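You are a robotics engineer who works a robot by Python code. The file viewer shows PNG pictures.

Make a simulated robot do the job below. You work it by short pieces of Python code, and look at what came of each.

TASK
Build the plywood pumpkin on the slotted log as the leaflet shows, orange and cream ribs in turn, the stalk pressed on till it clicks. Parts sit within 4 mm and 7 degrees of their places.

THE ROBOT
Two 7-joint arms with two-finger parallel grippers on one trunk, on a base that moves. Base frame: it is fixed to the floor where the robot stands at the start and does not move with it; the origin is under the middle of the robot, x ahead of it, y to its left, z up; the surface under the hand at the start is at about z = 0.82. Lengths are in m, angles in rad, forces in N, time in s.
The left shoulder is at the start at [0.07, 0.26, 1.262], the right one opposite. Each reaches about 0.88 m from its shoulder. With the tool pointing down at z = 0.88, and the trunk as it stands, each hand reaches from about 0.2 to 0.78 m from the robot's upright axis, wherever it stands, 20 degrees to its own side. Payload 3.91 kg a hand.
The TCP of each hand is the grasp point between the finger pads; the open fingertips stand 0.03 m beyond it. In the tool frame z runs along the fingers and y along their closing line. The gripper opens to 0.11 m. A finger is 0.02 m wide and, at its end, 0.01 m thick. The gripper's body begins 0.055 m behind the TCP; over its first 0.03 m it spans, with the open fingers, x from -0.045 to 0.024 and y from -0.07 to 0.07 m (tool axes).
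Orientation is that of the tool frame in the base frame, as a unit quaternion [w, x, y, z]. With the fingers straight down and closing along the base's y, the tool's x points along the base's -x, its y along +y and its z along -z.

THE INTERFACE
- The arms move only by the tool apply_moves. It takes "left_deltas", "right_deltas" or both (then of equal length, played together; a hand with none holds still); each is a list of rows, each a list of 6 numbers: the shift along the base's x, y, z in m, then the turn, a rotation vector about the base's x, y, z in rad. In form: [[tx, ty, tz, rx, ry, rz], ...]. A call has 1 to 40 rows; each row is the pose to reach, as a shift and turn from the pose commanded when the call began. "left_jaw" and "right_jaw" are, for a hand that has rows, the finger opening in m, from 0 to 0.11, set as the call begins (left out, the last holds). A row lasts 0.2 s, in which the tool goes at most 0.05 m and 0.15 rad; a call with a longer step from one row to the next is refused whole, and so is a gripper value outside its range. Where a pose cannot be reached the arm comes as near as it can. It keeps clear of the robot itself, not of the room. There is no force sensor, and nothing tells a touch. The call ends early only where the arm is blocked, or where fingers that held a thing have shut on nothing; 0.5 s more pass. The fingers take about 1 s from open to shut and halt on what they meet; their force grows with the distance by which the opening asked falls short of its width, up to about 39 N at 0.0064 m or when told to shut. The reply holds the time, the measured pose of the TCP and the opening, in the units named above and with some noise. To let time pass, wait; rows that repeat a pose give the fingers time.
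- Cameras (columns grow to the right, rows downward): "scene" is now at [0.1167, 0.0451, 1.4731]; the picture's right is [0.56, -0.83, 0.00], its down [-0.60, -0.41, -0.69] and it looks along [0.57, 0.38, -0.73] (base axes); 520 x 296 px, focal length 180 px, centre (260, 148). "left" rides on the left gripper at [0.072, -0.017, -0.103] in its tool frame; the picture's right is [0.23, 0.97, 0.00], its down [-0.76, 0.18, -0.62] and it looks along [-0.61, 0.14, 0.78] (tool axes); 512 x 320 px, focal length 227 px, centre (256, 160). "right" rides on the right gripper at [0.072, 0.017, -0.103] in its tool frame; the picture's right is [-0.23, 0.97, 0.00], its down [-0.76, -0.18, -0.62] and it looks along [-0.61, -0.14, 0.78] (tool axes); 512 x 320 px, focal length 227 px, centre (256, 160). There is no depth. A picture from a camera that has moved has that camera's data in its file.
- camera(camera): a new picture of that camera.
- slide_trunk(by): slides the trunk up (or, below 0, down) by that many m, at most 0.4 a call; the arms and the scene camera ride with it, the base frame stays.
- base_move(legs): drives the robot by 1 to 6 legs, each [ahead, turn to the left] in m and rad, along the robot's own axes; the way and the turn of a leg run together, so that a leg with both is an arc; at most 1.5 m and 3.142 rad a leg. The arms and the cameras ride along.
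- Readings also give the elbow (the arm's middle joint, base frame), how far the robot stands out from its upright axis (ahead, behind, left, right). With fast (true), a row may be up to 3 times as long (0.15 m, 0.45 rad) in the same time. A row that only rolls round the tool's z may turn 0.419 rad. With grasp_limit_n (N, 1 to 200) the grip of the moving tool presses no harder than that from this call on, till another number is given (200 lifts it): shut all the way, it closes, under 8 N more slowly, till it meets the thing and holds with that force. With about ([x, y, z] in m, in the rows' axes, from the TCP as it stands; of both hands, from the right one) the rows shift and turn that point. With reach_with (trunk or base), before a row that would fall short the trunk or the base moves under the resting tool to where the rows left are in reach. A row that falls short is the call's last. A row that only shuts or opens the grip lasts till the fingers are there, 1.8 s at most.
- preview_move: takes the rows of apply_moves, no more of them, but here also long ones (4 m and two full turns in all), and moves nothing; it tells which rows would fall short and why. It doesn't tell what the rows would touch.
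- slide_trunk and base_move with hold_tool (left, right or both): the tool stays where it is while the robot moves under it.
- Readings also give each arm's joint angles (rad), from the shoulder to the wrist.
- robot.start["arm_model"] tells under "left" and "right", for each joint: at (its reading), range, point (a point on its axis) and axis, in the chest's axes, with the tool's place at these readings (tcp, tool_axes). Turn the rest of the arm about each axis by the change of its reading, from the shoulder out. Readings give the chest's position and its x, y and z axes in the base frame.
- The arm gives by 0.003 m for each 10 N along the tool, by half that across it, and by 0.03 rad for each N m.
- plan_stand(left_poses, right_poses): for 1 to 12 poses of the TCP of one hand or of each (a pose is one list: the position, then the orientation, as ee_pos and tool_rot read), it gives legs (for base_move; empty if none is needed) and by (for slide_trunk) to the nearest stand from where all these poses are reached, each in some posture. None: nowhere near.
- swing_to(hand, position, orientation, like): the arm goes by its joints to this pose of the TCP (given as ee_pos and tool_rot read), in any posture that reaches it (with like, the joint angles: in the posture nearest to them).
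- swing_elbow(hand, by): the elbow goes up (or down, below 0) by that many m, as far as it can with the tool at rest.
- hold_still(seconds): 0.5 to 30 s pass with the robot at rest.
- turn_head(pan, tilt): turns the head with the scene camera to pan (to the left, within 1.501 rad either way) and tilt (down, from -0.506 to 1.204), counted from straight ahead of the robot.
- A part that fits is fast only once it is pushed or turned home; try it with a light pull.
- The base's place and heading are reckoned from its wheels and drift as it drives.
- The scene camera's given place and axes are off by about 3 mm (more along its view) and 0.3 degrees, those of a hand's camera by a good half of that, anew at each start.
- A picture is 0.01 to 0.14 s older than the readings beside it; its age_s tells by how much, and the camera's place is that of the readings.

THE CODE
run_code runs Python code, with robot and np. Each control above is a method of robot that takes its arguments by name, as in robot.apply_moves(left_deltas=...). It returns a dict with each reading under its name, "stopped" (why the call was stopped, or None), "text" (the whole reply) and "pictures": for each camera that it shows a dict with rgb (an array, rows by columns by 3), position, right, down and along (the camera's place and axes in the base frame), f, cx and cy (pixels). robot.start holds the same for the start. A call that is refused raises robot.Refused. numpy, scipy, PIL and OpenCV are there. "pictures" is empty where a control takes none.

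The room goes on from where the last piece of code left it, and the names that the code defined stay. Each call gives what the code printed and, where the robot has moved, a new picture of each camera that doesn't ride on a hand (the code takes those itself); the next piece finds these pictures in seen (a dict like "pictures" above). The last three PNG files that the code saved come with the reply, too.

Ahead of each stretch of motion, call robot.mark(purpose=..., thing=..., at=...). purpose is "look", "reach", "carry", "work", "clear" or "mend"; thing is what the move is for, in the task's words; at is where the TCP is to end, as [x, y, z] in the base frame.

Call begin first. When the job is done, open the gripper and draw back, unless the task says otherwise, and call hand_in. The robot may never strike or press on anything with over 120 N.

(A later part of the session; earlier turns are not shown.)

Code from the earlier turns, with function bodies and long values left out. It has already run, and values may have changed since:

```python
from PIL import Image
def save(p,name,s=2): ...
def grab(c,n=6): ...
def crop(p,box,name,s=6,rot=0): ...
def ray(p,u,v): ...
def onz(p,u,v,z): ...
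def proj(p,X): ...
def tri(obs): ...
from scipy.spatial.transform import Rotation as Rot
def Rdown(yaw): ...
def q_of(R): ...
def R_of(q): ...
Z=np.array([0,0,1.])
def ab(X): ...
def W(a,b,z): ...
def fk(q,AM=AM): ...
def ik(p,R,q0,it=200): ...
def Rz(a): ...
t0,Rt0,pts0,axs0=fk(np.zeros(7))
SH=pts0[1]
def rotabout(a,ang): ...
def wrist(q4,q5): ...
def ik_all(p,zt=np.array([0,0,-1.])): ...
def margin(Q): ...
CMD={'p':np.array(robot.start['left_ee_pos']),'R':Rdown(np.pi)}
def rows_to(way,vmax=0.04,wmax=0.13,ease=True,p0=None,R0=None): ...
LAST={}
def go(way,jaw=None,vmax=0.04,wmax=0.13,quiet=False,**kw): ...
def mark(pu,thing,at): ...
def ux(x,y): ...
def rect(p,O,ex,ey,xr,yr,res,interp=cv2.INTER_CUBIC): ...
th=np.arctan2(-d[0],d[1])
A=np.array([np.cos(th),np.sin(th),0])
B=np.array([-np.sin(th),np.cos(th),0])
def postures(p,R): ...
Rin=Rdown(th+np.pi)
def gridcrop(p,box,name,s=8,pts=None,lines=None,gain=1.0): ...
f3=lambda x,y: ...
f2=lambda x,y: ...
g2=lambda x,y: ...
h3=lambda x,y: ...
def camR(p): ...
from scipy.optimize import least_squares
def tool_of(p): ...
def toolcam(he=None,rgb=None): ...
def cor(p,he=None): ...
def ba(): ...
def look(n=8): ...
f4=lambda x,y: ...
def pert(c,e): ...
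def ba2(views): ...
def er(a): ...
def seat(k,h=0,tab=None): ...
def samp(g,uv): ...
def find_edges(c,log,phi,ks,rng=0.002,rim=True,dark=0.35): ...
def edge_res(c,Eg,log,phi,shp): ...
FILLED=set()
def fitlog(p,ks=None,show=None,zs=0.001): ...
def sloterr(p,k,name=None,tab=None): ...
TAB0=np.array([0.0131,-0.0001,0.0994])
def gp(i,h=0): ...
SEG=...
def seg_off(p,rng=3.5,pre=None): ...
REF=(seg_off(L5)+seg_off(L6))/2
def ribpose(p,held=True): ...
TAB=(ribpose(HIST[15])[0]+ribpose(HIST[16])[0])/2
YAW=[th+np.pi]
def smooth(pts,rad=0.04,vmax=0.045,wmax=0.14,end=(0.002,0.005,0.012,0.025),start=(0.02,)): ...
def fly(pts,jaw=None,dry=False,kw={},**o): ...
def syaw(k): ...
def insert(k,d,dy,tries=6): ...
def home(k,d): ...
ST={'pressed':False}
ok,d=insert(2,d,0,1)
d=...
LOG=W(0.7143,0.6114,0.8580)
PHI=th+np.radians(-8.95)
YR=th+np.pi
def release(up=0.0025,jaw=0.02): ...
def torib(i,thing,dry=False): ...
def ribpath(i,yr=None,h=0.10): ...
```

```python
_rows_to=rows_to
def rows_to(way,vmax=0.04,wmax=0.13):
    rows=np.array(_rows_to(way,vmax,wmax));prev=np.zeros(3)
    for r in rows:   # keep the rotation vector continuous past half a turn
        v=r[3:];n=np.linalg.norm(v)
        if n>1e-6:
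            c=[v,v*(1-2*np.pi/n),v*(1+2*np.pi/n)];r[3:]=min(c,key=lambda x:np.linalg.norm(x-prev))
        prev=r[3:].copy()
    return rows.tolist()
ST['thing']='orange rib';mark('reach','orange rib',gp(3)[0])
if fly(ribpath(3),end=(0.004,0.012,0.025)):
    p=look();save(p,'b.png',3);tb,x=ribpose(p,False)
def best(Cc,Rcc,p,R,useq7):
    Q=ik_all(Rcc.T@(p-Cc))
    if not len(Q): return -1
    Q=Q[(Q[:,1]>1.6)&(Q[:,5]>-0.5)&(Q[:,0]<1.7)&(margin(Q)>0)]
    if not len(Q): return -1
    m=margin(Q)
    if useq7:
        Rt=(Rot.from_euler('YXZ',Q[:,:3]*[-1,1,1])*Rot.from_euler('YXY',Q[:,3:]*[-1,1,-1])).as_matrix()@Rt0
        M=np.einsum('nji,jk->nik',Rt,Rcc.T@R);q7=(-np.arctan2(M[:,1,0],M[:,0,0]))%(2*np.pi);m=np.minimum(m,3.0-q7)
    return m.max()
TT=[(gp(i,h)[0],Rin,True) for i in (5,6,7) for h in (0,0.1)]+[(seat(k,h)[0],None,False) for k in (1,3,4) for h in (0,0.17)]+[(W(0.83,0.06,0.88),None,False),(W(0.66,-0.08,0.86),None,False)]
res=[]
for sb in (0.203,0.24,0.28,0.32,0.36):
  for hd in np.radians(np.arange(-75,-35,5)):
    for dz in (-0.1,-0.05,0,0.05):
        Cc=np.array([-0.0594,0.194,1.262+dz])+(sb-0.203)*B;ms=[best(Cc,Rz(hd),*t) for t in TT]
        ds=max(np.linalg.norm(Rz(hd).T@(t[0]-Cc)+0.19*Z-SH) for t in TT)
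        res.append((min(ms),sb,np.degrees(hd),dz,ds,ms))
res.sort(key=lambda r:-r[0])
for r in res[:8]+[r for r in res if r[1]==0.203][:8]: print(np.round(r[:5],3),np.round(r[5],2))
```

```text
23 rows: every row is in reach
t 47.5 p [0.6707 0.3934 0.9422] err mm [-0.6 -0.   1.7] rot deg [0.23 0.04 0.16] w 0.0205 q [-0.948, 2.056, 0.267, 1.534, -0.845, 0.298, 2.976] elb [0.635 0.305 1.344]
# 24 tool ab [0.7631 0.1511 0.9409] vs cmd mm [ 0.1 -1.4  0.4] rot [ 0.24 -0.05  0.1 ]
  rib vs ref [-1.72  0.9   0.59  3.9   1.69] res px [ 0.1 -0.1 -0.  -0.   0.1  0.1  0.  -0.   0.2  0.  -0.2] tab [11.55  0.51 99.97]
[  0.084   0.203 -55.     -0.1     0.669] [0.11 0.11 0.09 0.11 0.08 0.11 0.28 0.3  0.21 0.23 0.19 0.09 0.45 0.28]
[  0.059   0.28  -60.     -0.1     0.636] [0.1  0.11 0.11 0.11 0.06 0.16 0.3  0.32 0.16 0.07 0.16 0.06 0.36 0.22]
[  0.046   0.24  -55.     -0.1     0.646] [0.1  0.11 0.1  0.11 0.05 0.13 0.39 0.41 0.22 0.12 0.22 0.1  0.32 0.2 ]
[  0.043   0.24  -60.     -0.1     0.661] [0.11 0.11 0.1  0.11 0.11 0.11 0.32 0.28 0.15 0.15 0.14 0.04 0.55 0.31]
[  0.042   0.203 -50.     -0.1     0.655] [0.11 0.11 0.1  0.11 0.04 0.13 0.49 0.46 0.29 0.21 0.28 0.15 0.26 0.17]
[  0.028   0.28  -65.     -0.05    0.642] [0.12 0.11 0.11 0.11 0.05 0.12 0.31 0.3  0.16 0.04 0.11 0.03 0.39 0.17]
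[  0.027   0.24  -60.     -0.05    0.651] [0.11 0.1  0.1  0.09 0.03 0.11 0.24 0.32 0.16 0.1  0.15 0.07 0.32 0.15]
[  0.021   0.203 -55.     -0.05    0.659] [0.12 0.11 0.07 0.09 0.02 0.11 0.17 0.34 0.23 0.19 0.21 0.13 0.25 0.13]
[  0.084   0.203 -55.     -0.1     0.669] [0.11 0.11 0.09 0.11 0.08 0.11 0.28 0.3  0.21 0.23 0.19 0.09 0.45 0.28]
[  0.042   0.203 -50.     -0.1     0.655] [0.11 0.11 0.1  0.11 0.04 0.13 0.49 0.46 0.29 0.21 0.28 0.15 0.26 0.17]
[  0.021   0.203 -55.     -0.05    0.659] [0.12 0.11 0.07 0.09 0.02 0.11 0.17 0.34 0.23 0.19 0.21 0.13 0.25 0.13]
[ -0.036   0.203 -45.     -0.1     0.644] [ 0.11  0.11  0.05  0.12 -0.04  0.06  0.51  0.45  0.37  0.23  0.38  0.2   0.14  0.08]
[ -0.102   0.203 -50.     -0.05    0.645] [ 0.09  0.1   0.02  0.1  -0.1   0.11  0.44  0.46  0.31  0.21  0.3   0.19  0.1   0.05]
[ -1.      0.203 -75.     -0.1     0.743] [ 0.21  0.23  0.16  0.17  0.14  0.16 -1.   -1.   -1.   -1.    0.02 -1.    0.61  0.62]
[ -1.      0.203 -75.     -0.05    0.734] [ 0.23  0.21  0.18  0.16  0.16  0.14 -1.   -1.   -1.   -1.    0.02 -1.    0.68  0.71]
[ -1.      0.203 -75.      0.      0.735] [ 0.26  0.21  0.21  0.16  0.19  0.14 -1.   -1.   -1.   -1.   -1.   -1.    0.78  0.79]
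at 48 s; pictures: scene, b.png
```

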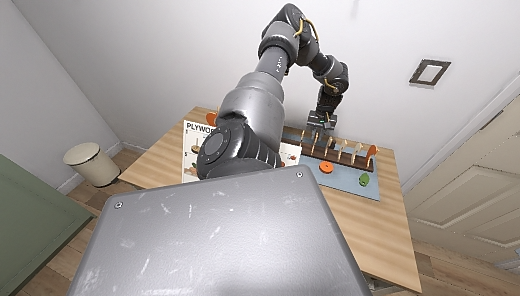

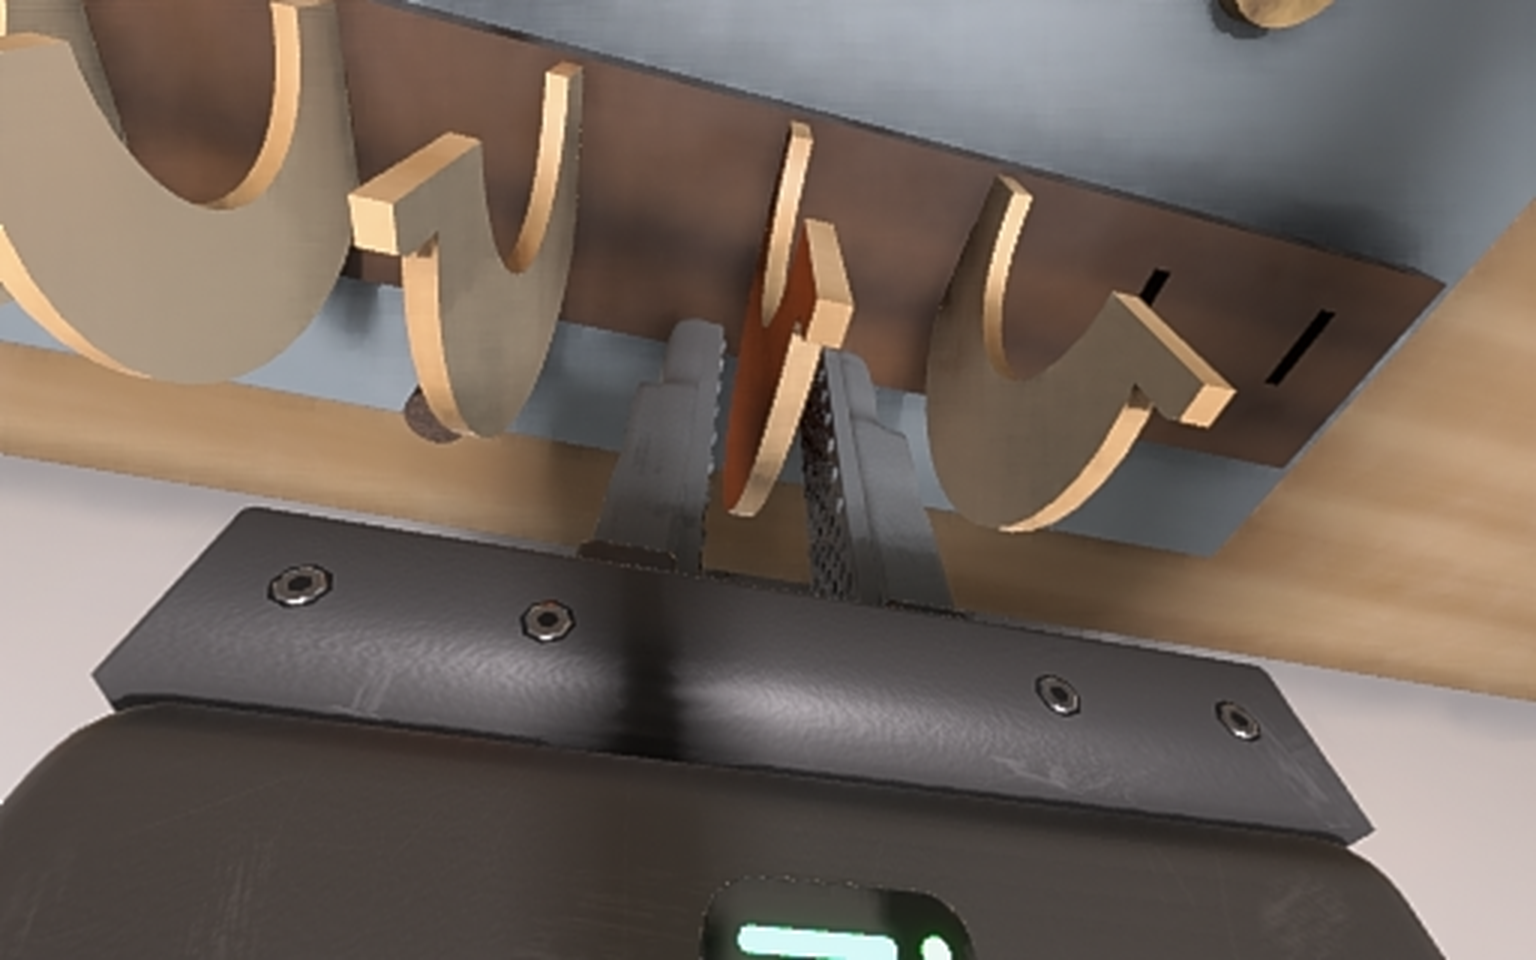

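```python
def pick(x):
    global TAB
    assert abs(x[1])<0.0025
    go([(CMD['p']+0.8*x[1]*B,CMD['R'])],jaw=0.0)
    p=look();TAB,_=ribpose(p);return p
def carry(k,dry=False,hh=0.178):
    p0=CMD['p'].copy();p1=p0+0.03*Z;p2=p0.copy();p2[2]=1.10
    pts=[(p1,YAW[0]),(p2,YAW[0]),(seat(k,hh)[0],syaw(k)),(seat(k,0.018)[0],syaw(k))]
    if not dry: mark('carry',ST['thing'],seat(k)[0])
    return fly(pts,dry=dry,start=(0.008,0.014,0.025),rad=0.03)
p=pick(x)
k=-4
if carry(k):
    p=look();ribpose(p);d,dy=sloterr(p,k,'a.png')
```

```text
t 48.3 p [0.6721 0.3936 0.9423] err mm [ 1.  -0.5  1.8] rot deg [ 0.13 -0.09  0.16] w 0.0049 q [-0.942, 2.053, 0.264, 1.534, -0.845, 0.298, 2.972] elb [0.637 0.307 1.344]
# 25 tool ab [0.7627 0.1523 0.9422] vs cmd mm [-0.3 -0.9  1.7] rot [ 0.19 -0.11  0.13]
  rib vs ref [-1.67 -0.05  1.98  0.08  4.45] res px [ 0.  -0.1  0.   0.   0.1  0.  -0.   0.  -0.  -0.1 -0.1] tab [ 11.87  -0.05 101.32]
36 rows: every row is in reach
t 55.8 p [0.4214 0.8026 0.9778] err mm [-0.8  0.9  0.5] rot deg [-0.01  0.11 -0.25] w 0.0048 q [0.675, 2.178, -1.857, 1.557, -0.49, 0.475, -1.121] elb [0.485 0.556 1.406]
# 26 tool ab [0.6606 0.6193 0.9776] vs cmd mm [-0.3 -0.4  0.3] rot [ 0.1   0.18 -0.12]
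  rib vs ref [-1.87 -0.02  2.45  0.48  3.76] res px [ 0.  -0.1  0.2 -1.   0.2  0.2  0.1  0.3  0.1  0.  -0.4] tab [ 11.6   -0.07 101.8 ]
  log [0.7136 0.6109 0.8596] -8.79 n slot 48 rim 34 out 2 med 0.109
  slot-tab mm: radial -0.02 side 0.35 z -16.67 yaw 0.28
at 56 s; pictures: scene, a.png
```

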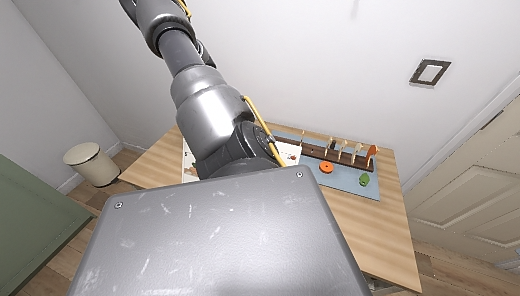

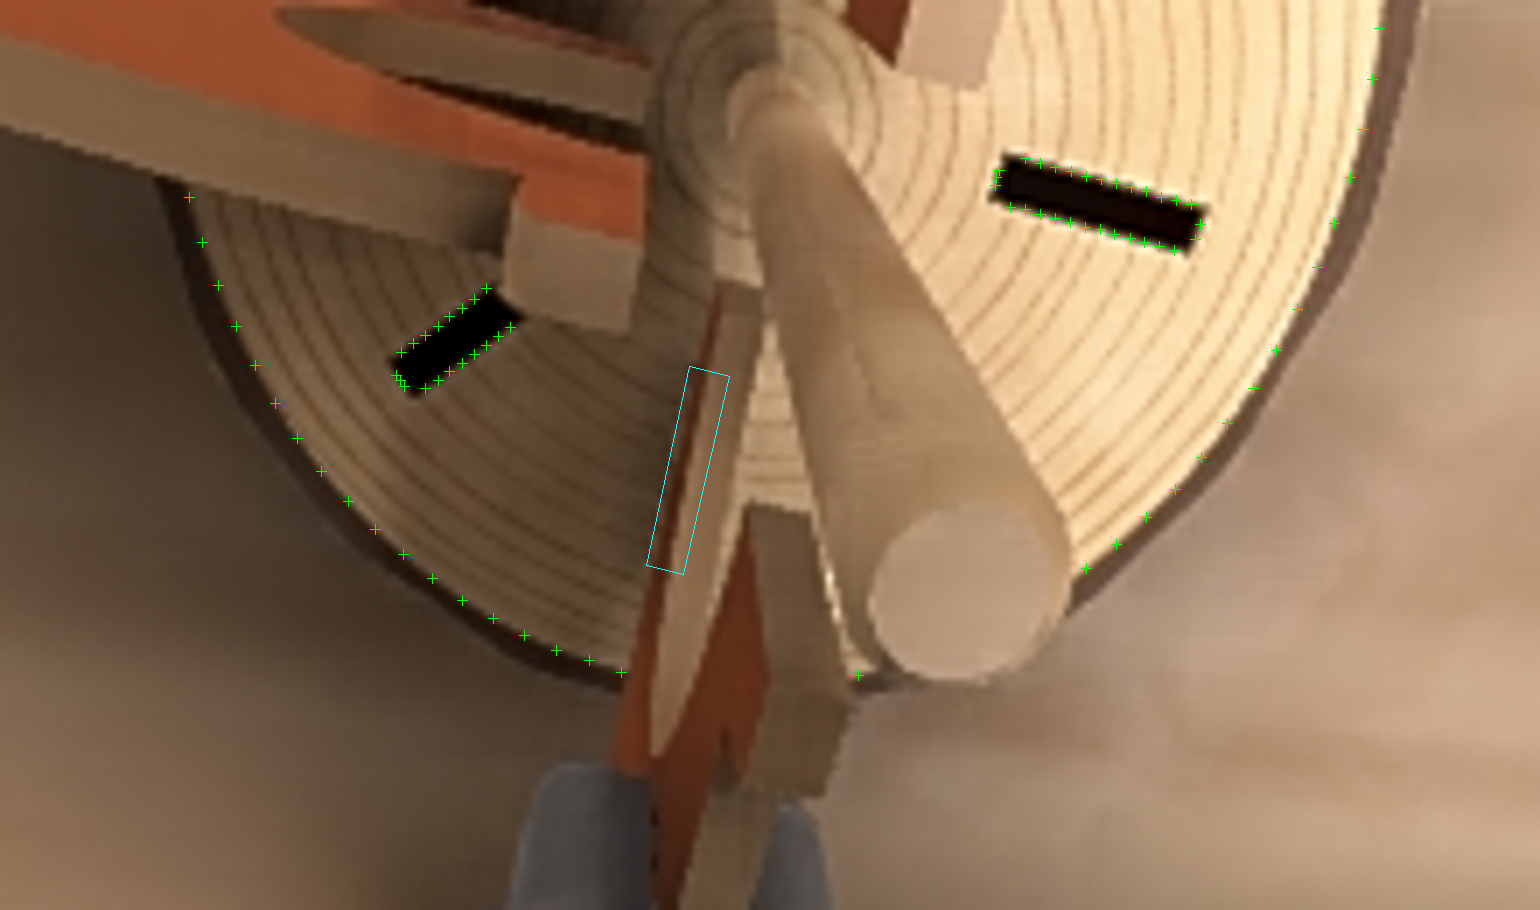

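```python
def insert(k,d,dy,tries=4):
    a=PHI+k*np.pi/4
    for i in range(tries):
        h=-d[2];rad,side=d@er(a),d@er(a+np.pi/2);dl=d*[1,1,0];n=np.linalg.norm(dl)
        if h<0.0116: return True,d
        if abs(side)<0.00045 and abs(rad)<0.0008 and not ST['pressed']:
            go([(CMD['p']+0.5*dl-0.001*Z,CMD['R']),(CMD['p']+0.5*dl+(0.010-h)*Z,CMD['R'])],vmax=0.0025,quiet=True); ST['pressed']=True
        else:
            dz=min(-0.0003,0.0148-h) if not ST['pressed'] else 0.002
            ry=0.5*dy if abs(dy)>0.009 else 0;YAW[0]+=ry
            go([(CMD['p']+dl*(max(0.55,1-0.0006/n) if not ST['pressed'] else 1)+dz*Z,Rz(ry)@CMD['R'])],vmax=0.002,quiet=True); ST['pressed']=False
        p=look();d,dy=sloterr(p,k,'a.png')
    return -d[2]<0.0116,d
ST['pressed']=False
ok,d=insert(k,d,dy,3);print(ok)
if ok: d=home(k,d)
```

```text
# 27 tool ab [0.66   0.6197 0.9713] vs cmd mm [-0.9  0.1  0.7] rot [-0.01 -0.05 -0.21]
  log [0.7136 0.612  0.8595] -8.86 n slot 48 rim 33 out 0 med 0.115
  slot-tab mm: radial -0.04 side -0.66 z -10.51 yaw 0.30
True
t 57.9 p [0.4209 0.8013 0.9605] err mm [-1.3 -0.2  3.4] rot deg [ 0.13 -0.22 -0.14] w 0.0048 q [0.709, 2.149, -1.904, 1.548, -0.466, 0.445, -1.114] elb [0.485 0.557 1.392]
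# 28 tool ab [0.6609 0.6196 0.9604] vs cmd mm [-0.   0.   3.3] rot [ 0.13 -0.23 -0.11]
  log [0.7145 0.612  0.86  ] -8.77 n slot 45 rim 31 out 0 med 0.108
  slot-tab mm: radial 0.22 side -0.41 z 0.88 yaw 0.29
at 58 s; pictures: scene, a.png
```

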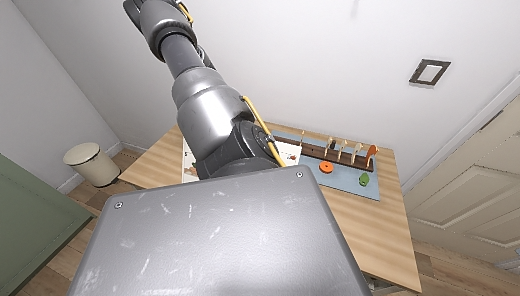

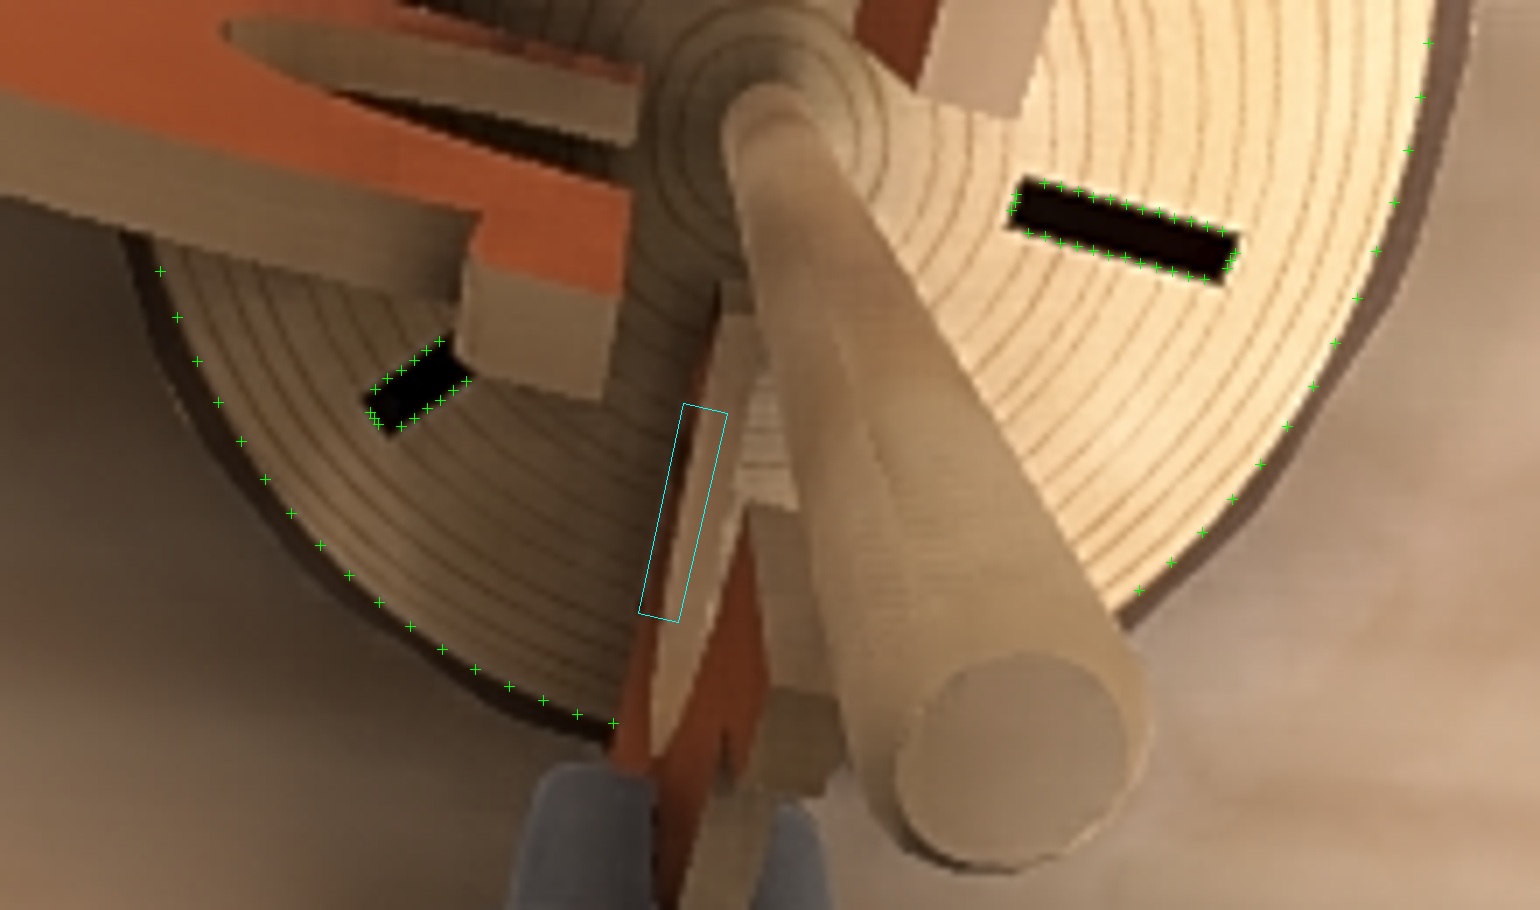

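```python
FILLED.add(4)
release(0.003)
p0=CMD['p'].copy();p0[2]=1.10
mark('reach','orange rib',gp(7)[0])
if fly([(p0,YAW[0]),(W(0.75,0.25,1.15),YR-0.05)],end=(0.015,)):
    Lb=look(4)
    r=robot.base_move(legs=[[0,-0.262]]);print(r['stopped'],r['robot x, y, heading'],ab(r['left_ee_pos']))
    r=robot.slide_trunk(by=-0.08);print(r['text'])
    LAST.clear();LAST.update(r)
    p=grab('left');t,R=tool_of(p);CMD['p']=(t+np.array(r['left_ee_pos']))/2
    y=np.arctan2(R[1,0],R[0,0]);YAW[0]=YR+(y-YR+np.pi)%(2*np.pi)-np.pi;CMD['R']=Rdown(YAW[0])
    Lc=look();save(Lc,'a.png',3);save(Lb,'b.png',2)
```

```text
t 58.5 p [0.4216 0.8029 0.9604] err mm [-0.6  1.4  0.3] rot deg [ 0.13 -0.22 -0.02] w 0.0197 q [0.707, 2.152, -1.899, 1.552, -0.468, 0.445, -1.112] elb [0.486 0.56  1.392]
28 rows: every row is in reach
t 64.8 p [0.6265 0.4815 1.1504] err mm [-0.7  0.2  0.4] rot deg [ 0.02 -0.11  0.01] w 0.0197 q [-0.052, 2.126, -0.209, 1.655, -1.251, 0.529, 2.676] elb [0.567 0.409 1.455]
# 29 tool ab [0.7497 0.2498 1.1506] vs cmd mm [-0.3 -0.2  0.6] rot [-0.03 -0.06  0.01]
None [-0.0567, 0.1928, -0.951] [0.7372 0.0607 1.151 ]
clock: 68.1
left_ee_pos: [0.6773, 0.2998, 1.0714]
left_tool_rot: [0.001, -0.012, 1.0, -0.001]
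left_gripper_width: 0.0197
left_joint angles: [-0.052, 2.126, -0.208, 1.655, -1.251, 0.527, 2.674]
left_elbow: [0.4786, 0.4432, 1.3748]
right_ee_pos: [0.2873, -0.2617, 1.0405]
right_tool_rot: [0.0, 0.457, 0.889, 0.0]
right_gripper_width: 0.1102
right_joint angles: [2.225, -0.255, -2.464, 1.318, -0.607, 0.846, -3.002]
right_elbow: [0.0389, -0.1907, 1.3808]
trunk travel left (down, up): [-0.693, 0.247]
robot x, y, heading: [-0.0567, 0.1928, -0.951]
stands out: [0.62, 0.284, 0.711, 0.33]
chest position: [-0.0595, 0.1949, 1.1833]
chest axes: [[0.5811, -0.8138, 0.0003], [0.8138, 0.5811, 0.0], [-0.0002, 0.0002, 1.0]]
head pan, tilt: [1.37, 0.799]
# 30 tool ab [0.7373 0.0619 1.0707] vs cmd mm [-0.4 -0.1 -0.3] rot [-0.02 -0.02 -0.  ]
at 68 s; pictures: scene, a.png, b.png
```

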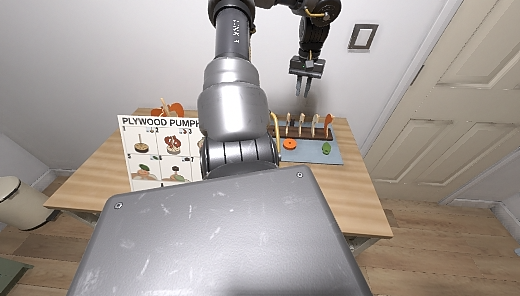

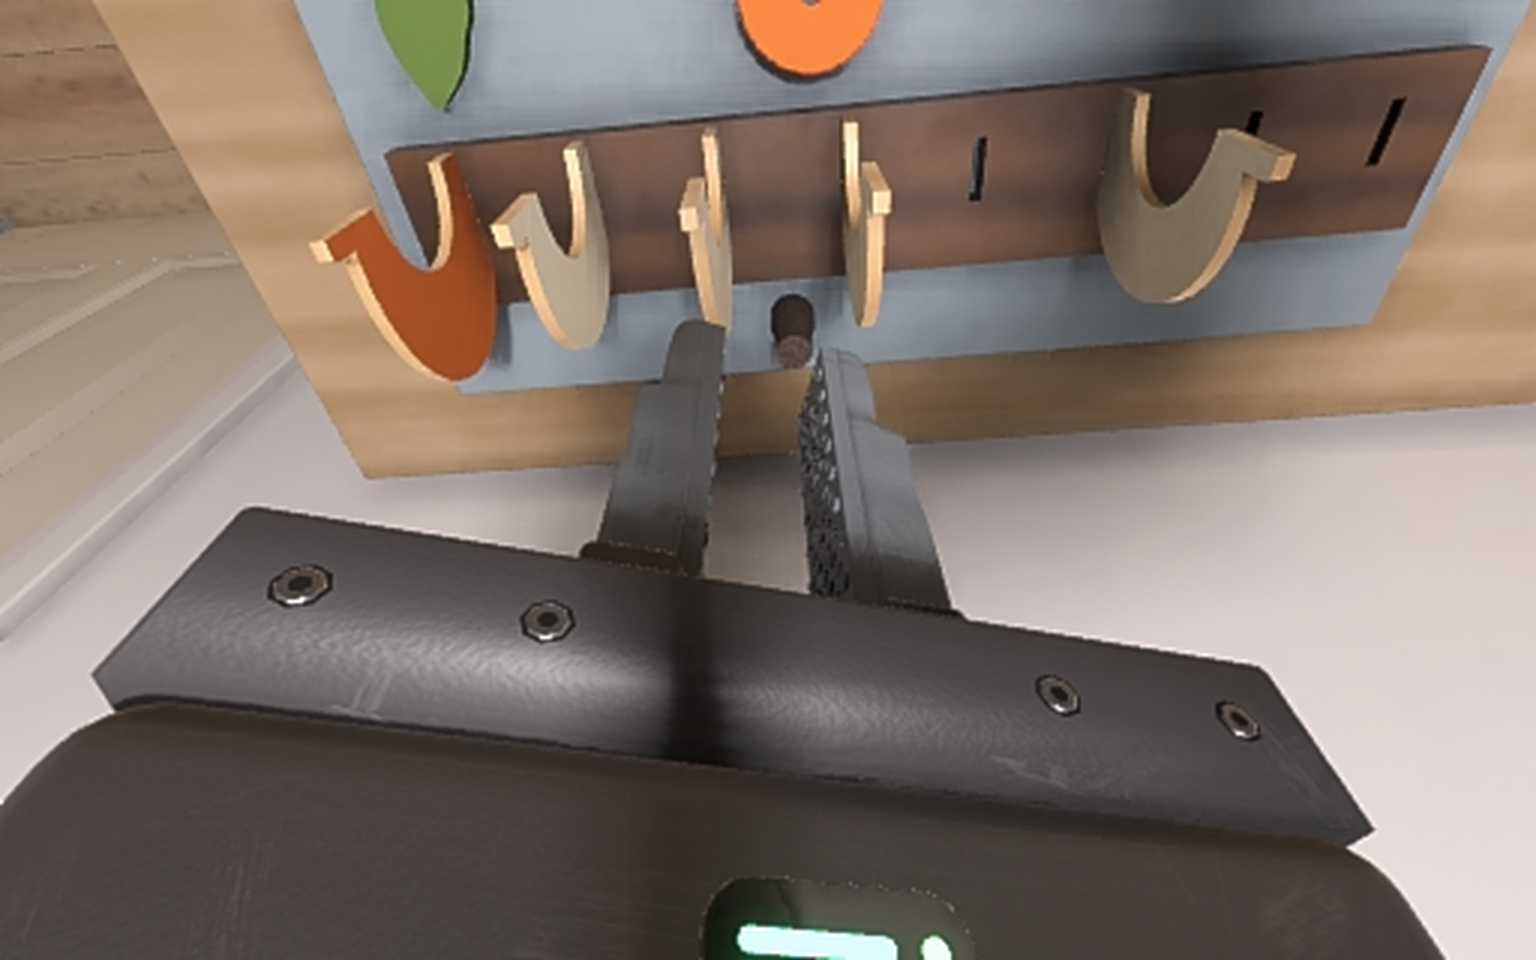

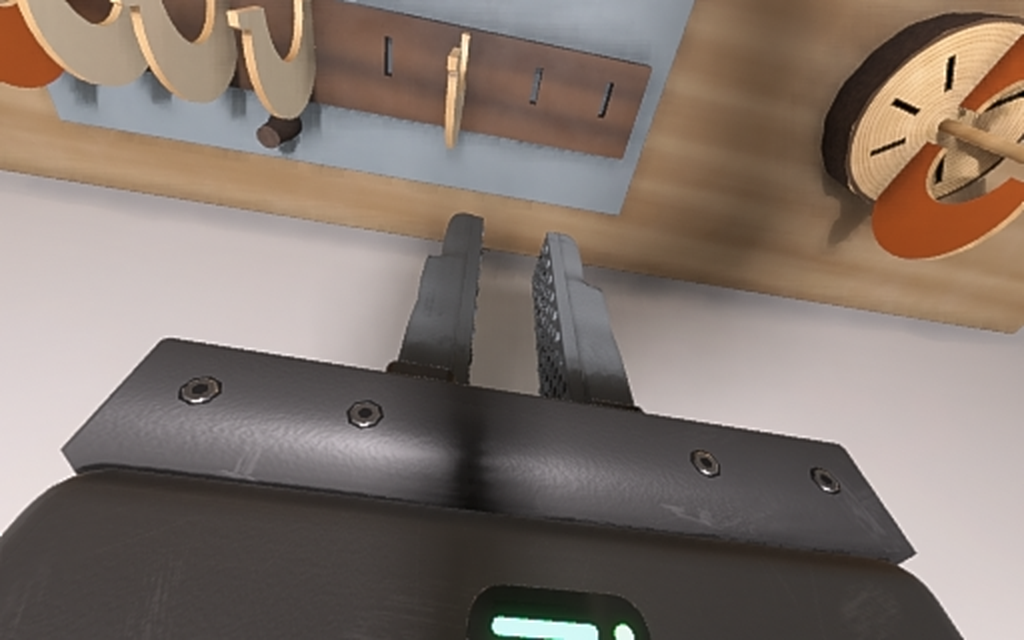

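```python
cb,cc=cor(Lb),cor(Lc)
Image.fromarray(np.vstack([rect(c,0.841*Z,-B,A,(-0.40,0.14),(0.70,0.86),0.00033) for c in (cb,cc)])).save('a.png')
for n,o1,o2 in [('near',(651/2,66/2),(1492/3,48/3)),('far',(622/2,158/2),(1405/3,226/3)),('s0',(605.5/2,99.5/2),(1386/3,131/3)),('s3',(389/2,55/2),(978/3,168/3))]:
    print(n,ab(onz(cb,*o1,0.841)),ab(onz(cc,*o2,0.841)))
print([ab(onz(cc,u/3,v/3,0.956)) for u,v in [(320,252),(503,235),(689,218),(881,201),(1283,167)]])
print(ab(onz(cc,384/3,156/3,0.841)))
```

```text
near [0.7202 0.3594 0.841 ] [0.7194 0.3667 0.841 ]
far [0.795  0.3605 0.841 ] [0.7926 0.3674 0.841 ]
s0 [0.7507 0.3309 0.841 ] [0.7486 0.338  0.841 ]
s3 [0.75   0.1517 0.841 ] [0.7502 0.1586 0.841 ]
[array([ 0.729 , -0.0818,  0.956 ]), array([ 0.7282, -0.0211,  0.956 ]), array([0.7275, 0.0388, 0.956 ]), array([0.7269, 0.0987, 0.956 ]), array([0.7263, 0.2189, 0.956 ])]
[ 0.7244 -0.1108  0.841 ]
at 68 s; pictures: a.png
```

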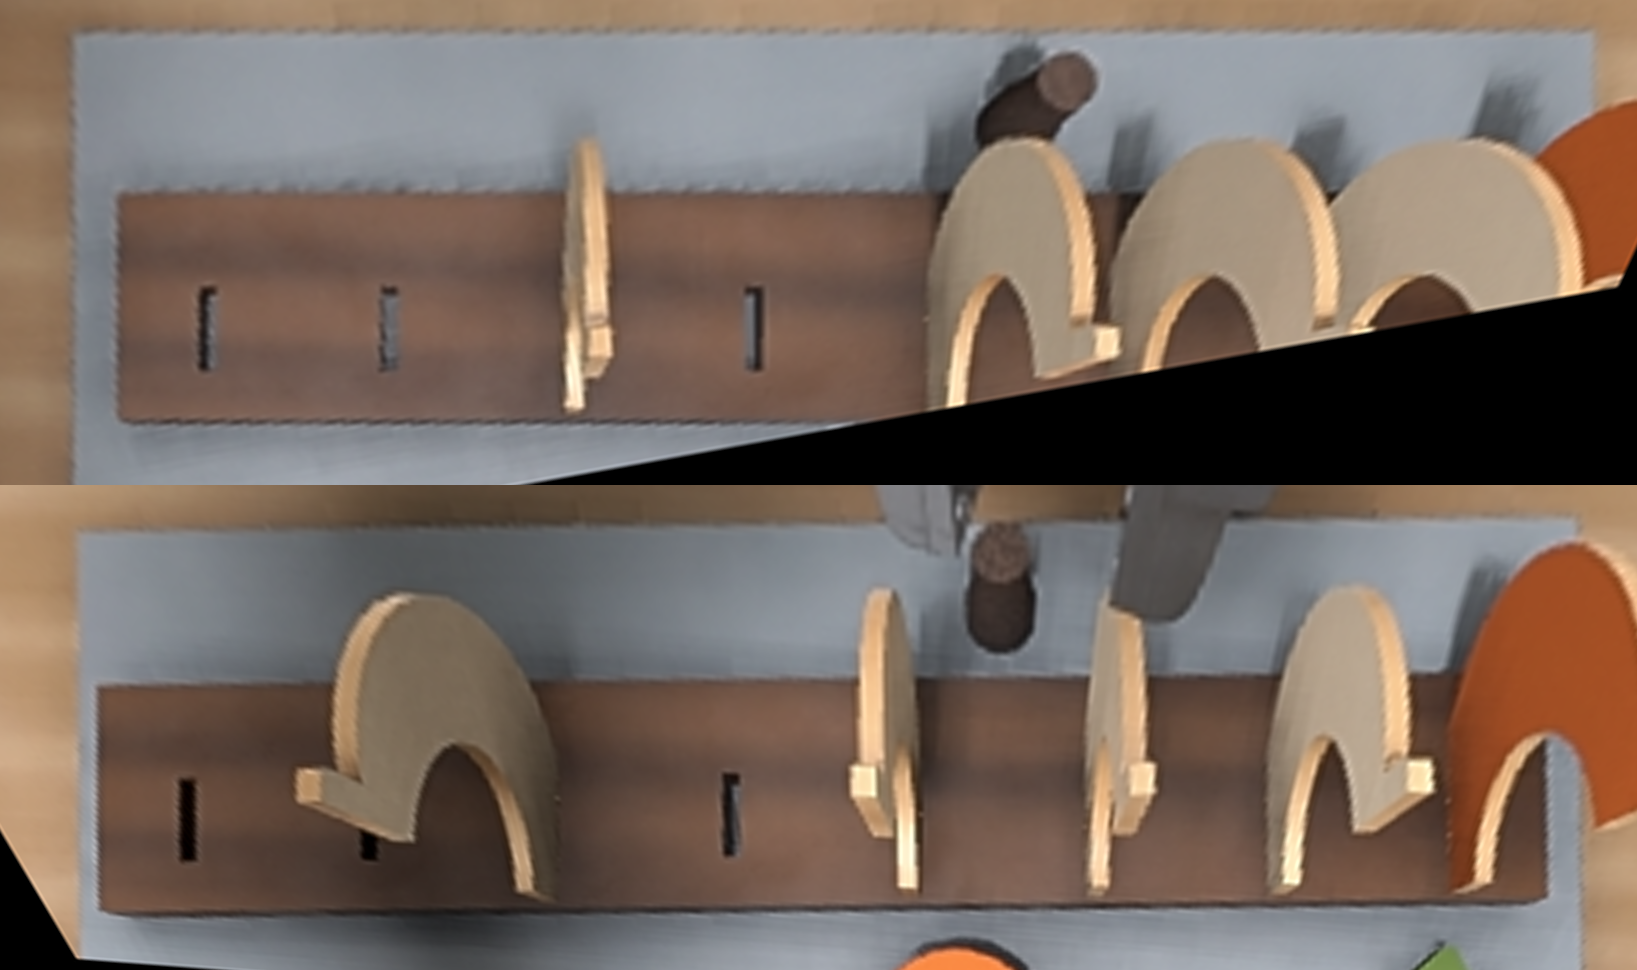

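```python
Cb=np.array([-0.058,0.194,0]);dr=0.0092
def drift(P_): return Cb+Rz(dr)@(P_-Cb)-0.0005*er(th)
g0=drift(W(0.7630,0.3322,0.9405));LOG=drift(LOG);PHI+=dr;LOG[2]=0.8586
th+=dr;A=er(th);B=er(th+np.pi/2);YR=th+np.pi;Rin=Rdown(YR)
def gp(i,h=0): return g0-0.06*i*B+h*Z,Rin
C=np.array(LAST['chest position']);Rc=np.array(LAST['chest axes']).T
print(ab(g0),ab(LOG),[ab(onz(cc,u/3,v/3,0.956)-gp(i)[0]) for i,u,v in [(7,320,252),(6,503,235),(5,689,218),(4,881,201),(2,1283,167)]])
mark('reach','orange rib',gp(7)[0])
if fly([(gp(7,0.09)[0],YR),(gp(7)[0],YR)],end=(0.004,0.012,0.025)):
    p=look();save(p,'b.png',3);tb,x=ribpose(p,False)
```

```text
[0.7644 0.3321 0.9405] [0.7157 0.6113 0.8586] [array([-0.0362, -0.0007,  0.0155]), array([-0.0364,  0.0001,  0.0155]), array([-0.0366, -0.0001,  0.0155]), array([-0.0365, -0.0001,  0.0155]), array([-0.0361,  0.0001,  0.0155])]
8 rows: every row is in reach
t 70.1 p [0.7488 0.1732 0.9402] err mm [-0.8 -0.4 -0.3] rot deg [-0.13  0.09 -0.14] w 0.0197 q [-1.004, 2.121, 0.525, 1.222, -1.141, 0.45, 3.009] elb [0.633 0.108 1.273]
# 31 tool ab [ 0.7656 -0.0891  0.9398] vs cmd mm [ 1.3 -1.3 -0.7] rot [-0.07  0.12 -0.01]
  rib vs ref [-0.72 -0.39  1.35 -1.42 35.23] res px [ 1.5 -0.5  0.1 -0.3  0.1  0.4  0.  -0.1  0.6  0.  -0.2] tab [ 15.87  -0.25 100.23]
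at 70 s; pictures: scene, b.png
```

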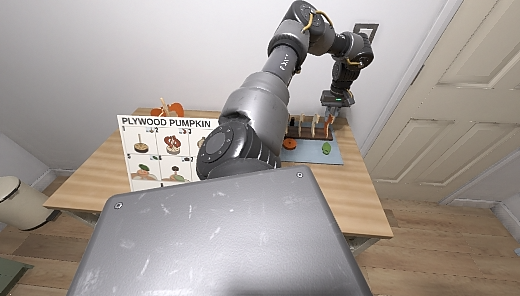

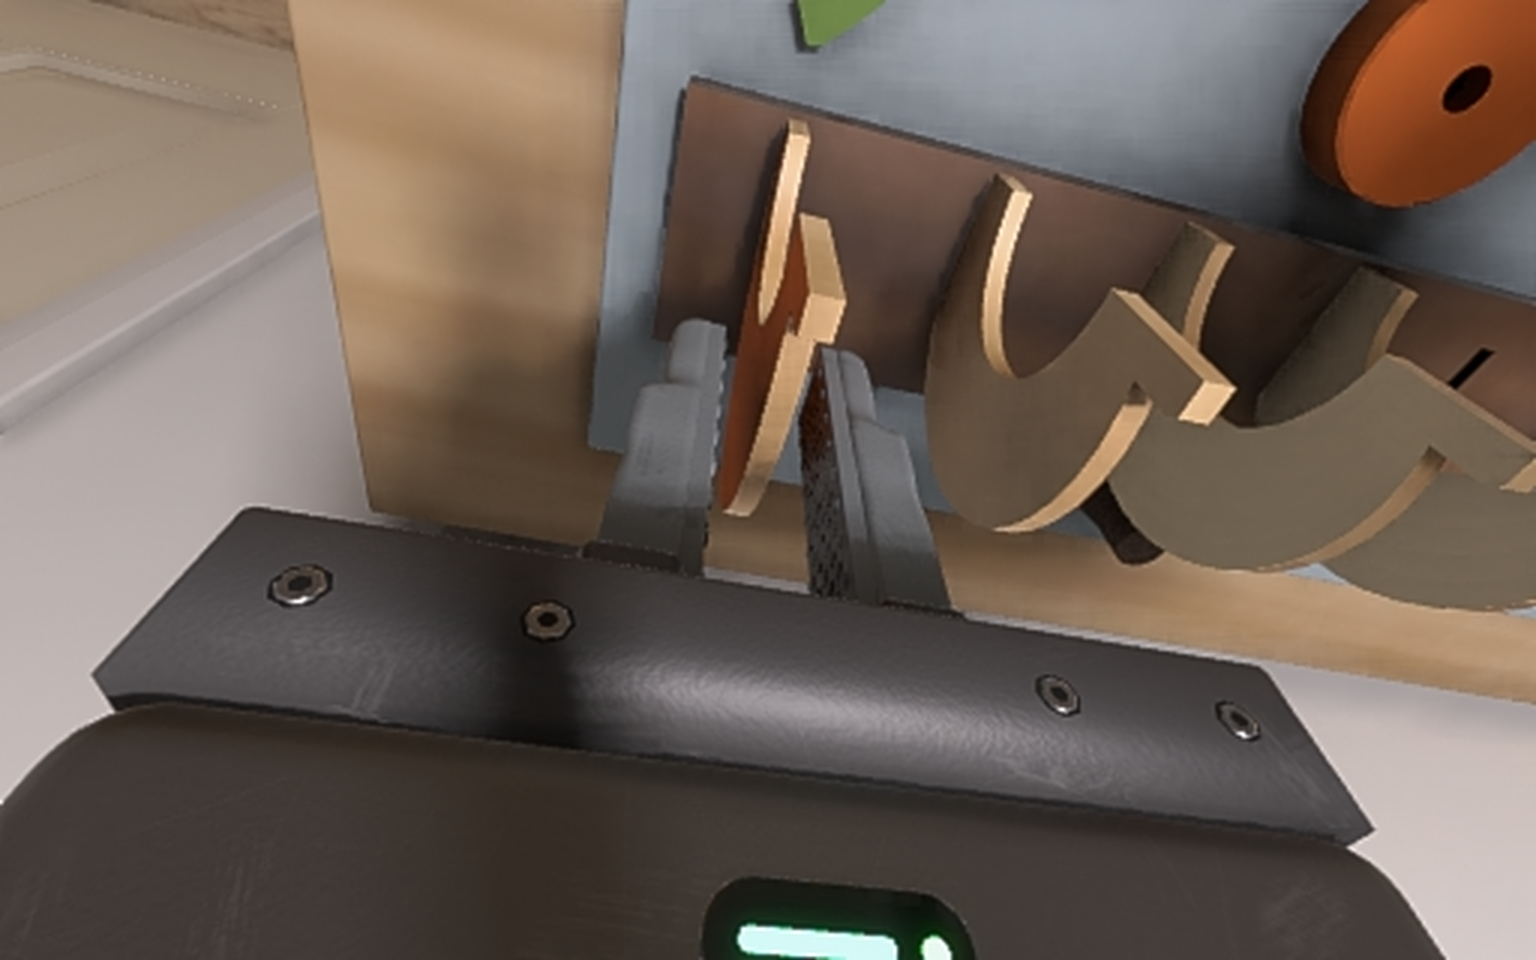

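```python
def ribpose(p,held=True):
    tc=toolcam();mid=np.array([(np.array(s[0])+s[1])/2 for s in SEG])
    def model(x): return ((proj(tc,Rot.from_rotvec([x[3],x[4],0]).apply(mid)+x[:3])-proj(tc,mid))*REF[:,2:]).sum(1)
    pr=np.array([0.003,0.00008,0.002,0.001,0.004]) if held else np.array([0.003,0.003,0.001,0.01,0.004])
    x=np.array([-0.0006,0,0.001,0,0.])
    for rng in (3.5,1.2,0.8):
        o=seg_off(p,rng,REF[:,0]+model(x));dlt=o[:,0]-REF[:,0];w=np.ones(len(SEG))
        if rng>3: w[[1,8]]=0
        s=least_squares(lambda x:np.r_[w*(model(x)-dlt)/0.2,x/pr],x,loss='soft_l1',x_scale=0.001);x=s.x
    tab=Rot.from_rotvec([x[3],x[4],0]).apply(TAB0)+x[:3]
    print('  rib vs ref',np.round(x*1000,2),'res px',np.round(model(x)-dlt,1),'tab',np.round(tab*1000,2))
    return tab,x
TAB0[2]=0.0988
tb,x=ribpose(p,False)
p=pick(x)
k=-2
if carry(k):
    p=look();ribpose(p);d,dy=sloterr(p,k,'a.png')
```

```text
rib vs ref [-1.04 -0.33  0.1  -1.78  0.24] res px [ 0.  -0.   0.1  0.   0.1 -0.  -0.  -0.   0.  -0.1 -0.1] tab [12.08 -0.16 98.9 ]
t 70.9 p [0.7492 0.1733 0.9411] err mm [-0.5 -0.   0.6] rot deg [-0.13  0.09 -0.14] w 0.0045 q [-1.002, 2.122, 0.525, 1.222, -1.141, 0.452, 3.009] elb [0.633 0.108 1.273]
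# 32 tool ab [ 0.7652 -0.0889  0.9416] vs cmd mm [ 0.8 -0.8  1.1] rot [-0.21  0.09 -0.1 ]
  rib vs ref [-1.01 -0.05  1.22 -0.07  0.54] res px [-0.1  0.  -0.  -0.   0.1 -0.1 -0.  -0.  -0.  -0.2 -0.1] tab [ 12.14  -0.04 100.01]
27 rows: every row is in reach
t 76.8 p [0.4796 0.7627 0.9768] err mm [0.4 0.1 0.2] rot deg [-0.07 -0.09  0.06] w 0.0045 q [0.869, 2.41, -1.909, 1.405, -0.789, 0.623, 0.297] elb [0.486 0.482 1.342]
# 33 tool ab [0.707  0.557  0.9761] vs cmd mm [-0.3 -0.7 -0.5] rot [-0.14 -0.    0.04]
  rib vs ref [-0.88 -0.06  0.56  0.14 -6.77] res px [-0.1  0.1 -0.1 -0.  -0.9 -0.9  0.   0.3 -0.2 -0.2  0.1] tab [11.55 -0.07 99.45]
  log [0.7157 0.6093 0.8586] -8.86 n slot 15 rim 27 out 5 med 0.106
  slot-tab mm: radial 1.05 side 0.52 z -17.43 yaw 0.06
at 77 s; pictures: scene, a.png
```

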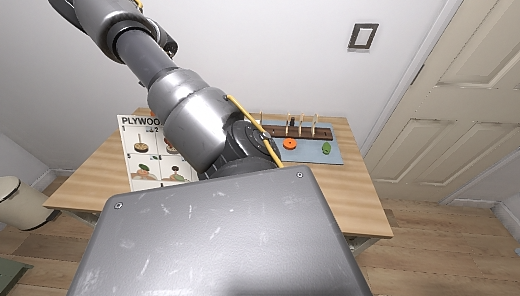

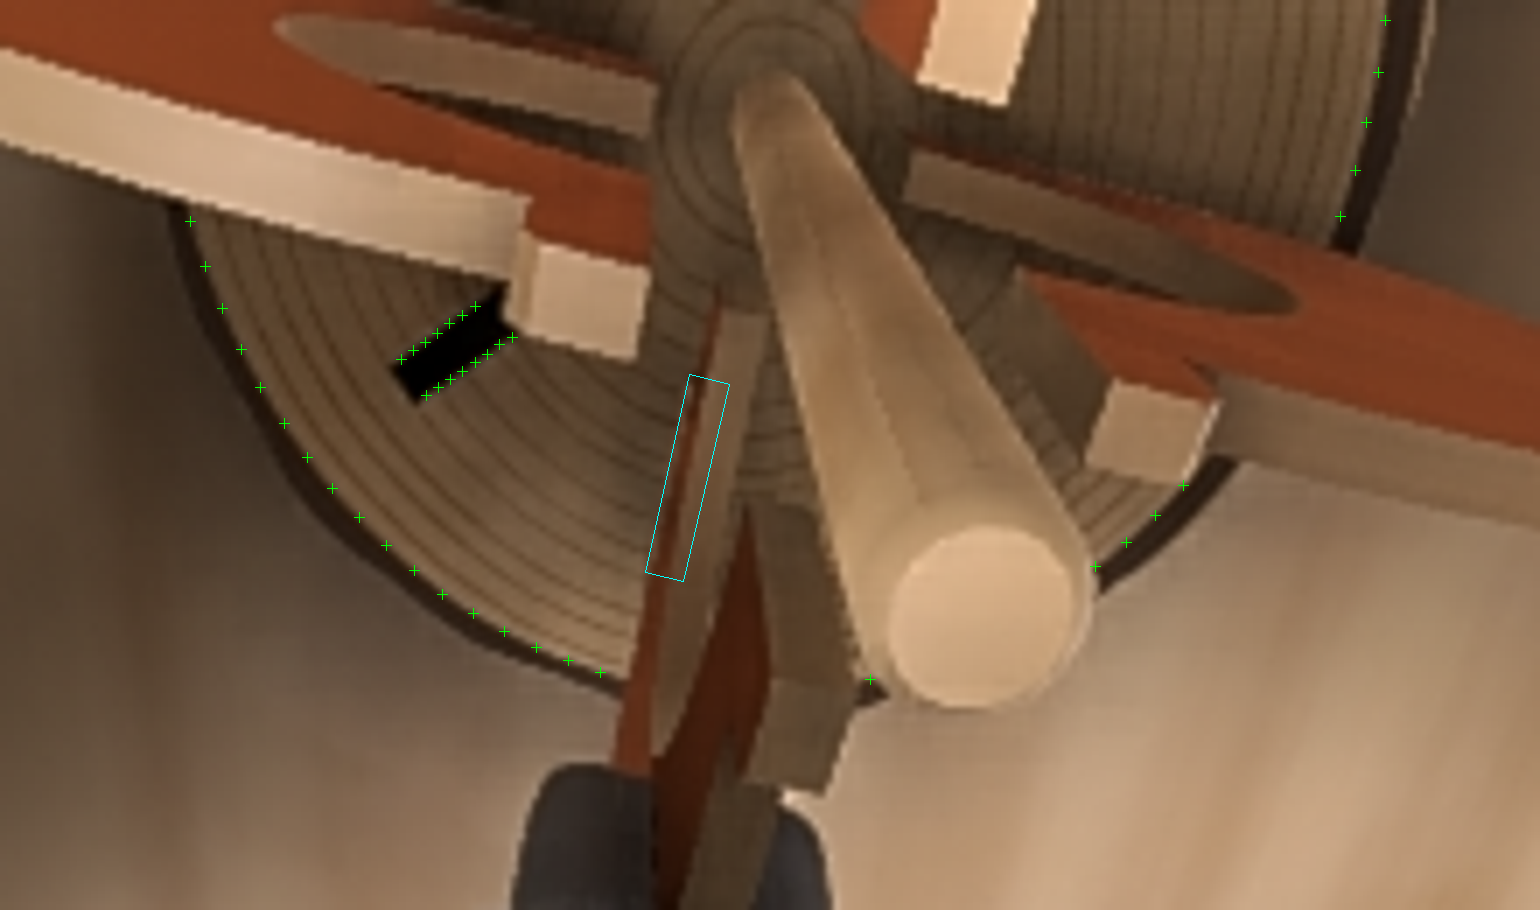

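```python
ST['pressed']=False
ok,d=insert(k,d,dy,3);print(ok)
if ok: d=home(k,d)
```

```text
# 34 tool ab [0.7073 0.5558 0.9735] vs cmd mm [-0.1 -1.3 -0.5] rot [-0.12 -0.04  0.01]
  log [0.7166 0.609  0.8588] -8.91 n slot 15 rim 25 out 6 med 0.116
  slot-tab mm: radial 0.10 side 0.89 z -14.65 yaw 0.03
# 35 tool ab [0.7073 0.5557 0.9736] vs cmd mm [-0.6 -1.3 -0.1] rot [-0.12 -0.06  0.01]
  log [0.7167 0.609  0.8588] -8.94 n slot 16 rim 26 out 4 med 0.118
  slot-tab mm: radial -0.01 side 0.89 z -14.72 yaw 0.00
# 36 tool ab [0.7075 0.5558 0.9734] vs cmd mm [-1.  -1.1  0.1] rot [-0.1  -0.06  0.02]
  log [0.7167 0.609  0.8587] -8.93 n slot 18 rim 26 out 3 med 0.113
  slot-tab mm: radial 0.13 side 0.79 z -14.71 yaw -0.01
False
at 78 s; pictures: scene, a.png
```

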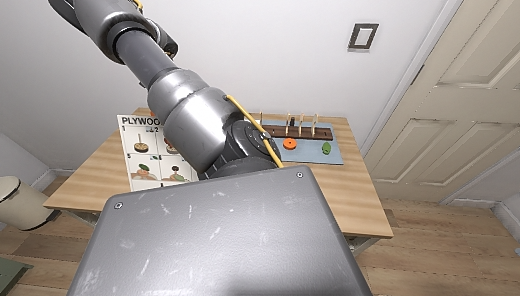

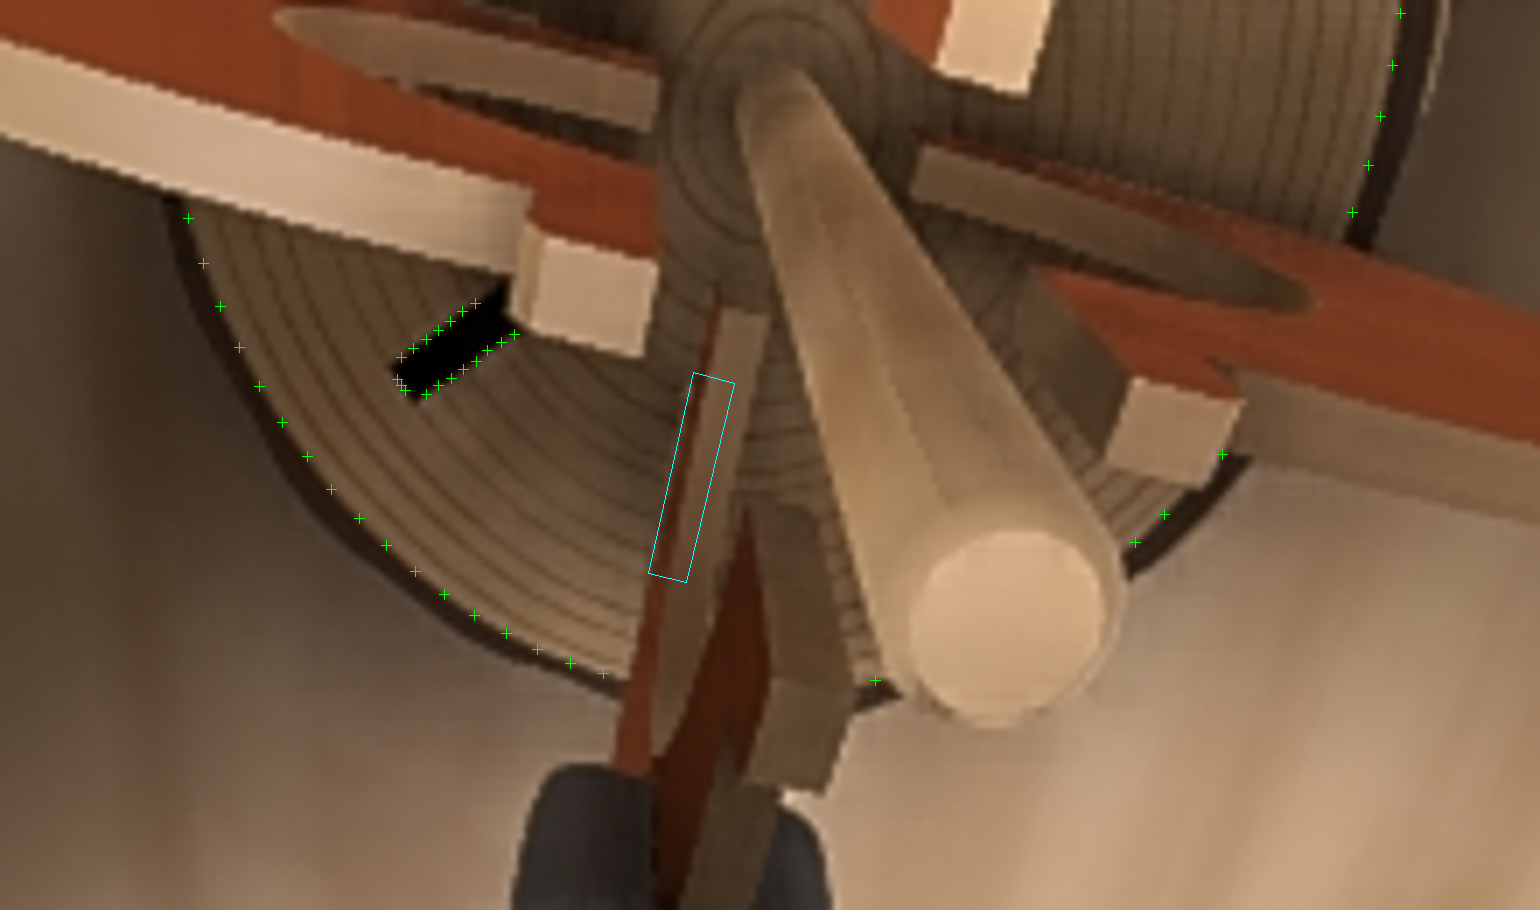

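```python
dl=0.3*d*[1,1,0]
go([(CMD['p']+dl-0.0007*Z,CMD['R']),(CMD['p']+dl-0.004*Z,CMD['R'])],vmax=0.002)
p=look();d,dy=sloterr(p,k,'a.png')
if -d[2]<0.012: d=home(k,d)
```

```text
t 79.1 p [0.4812 0.7612 0.9717] err mm [ 0.4 -1.   2.3] rot deg [-0.16 -0.02  0.06] w 0.0045 q [0.876, 2.402, -1.915, 1.4, -0.789, 0.62, 0.3] elb [0.487 0.48  1.34 ]
# 37 tool ab [0.707  0.5565 0.9714] vs cmd mm [-1.6 -0.3  2. ] rot [-0.17  0.09 -0.03]
  log [0.7154 0.6106 0.8578] -8.97 n slot 19 rim 26 out 0 med 0.09
  slot-tab mm: radial -0.71 side 0.01 z -13.53 yaw 0.01
at 79 s; pictures: scene, a.png
```

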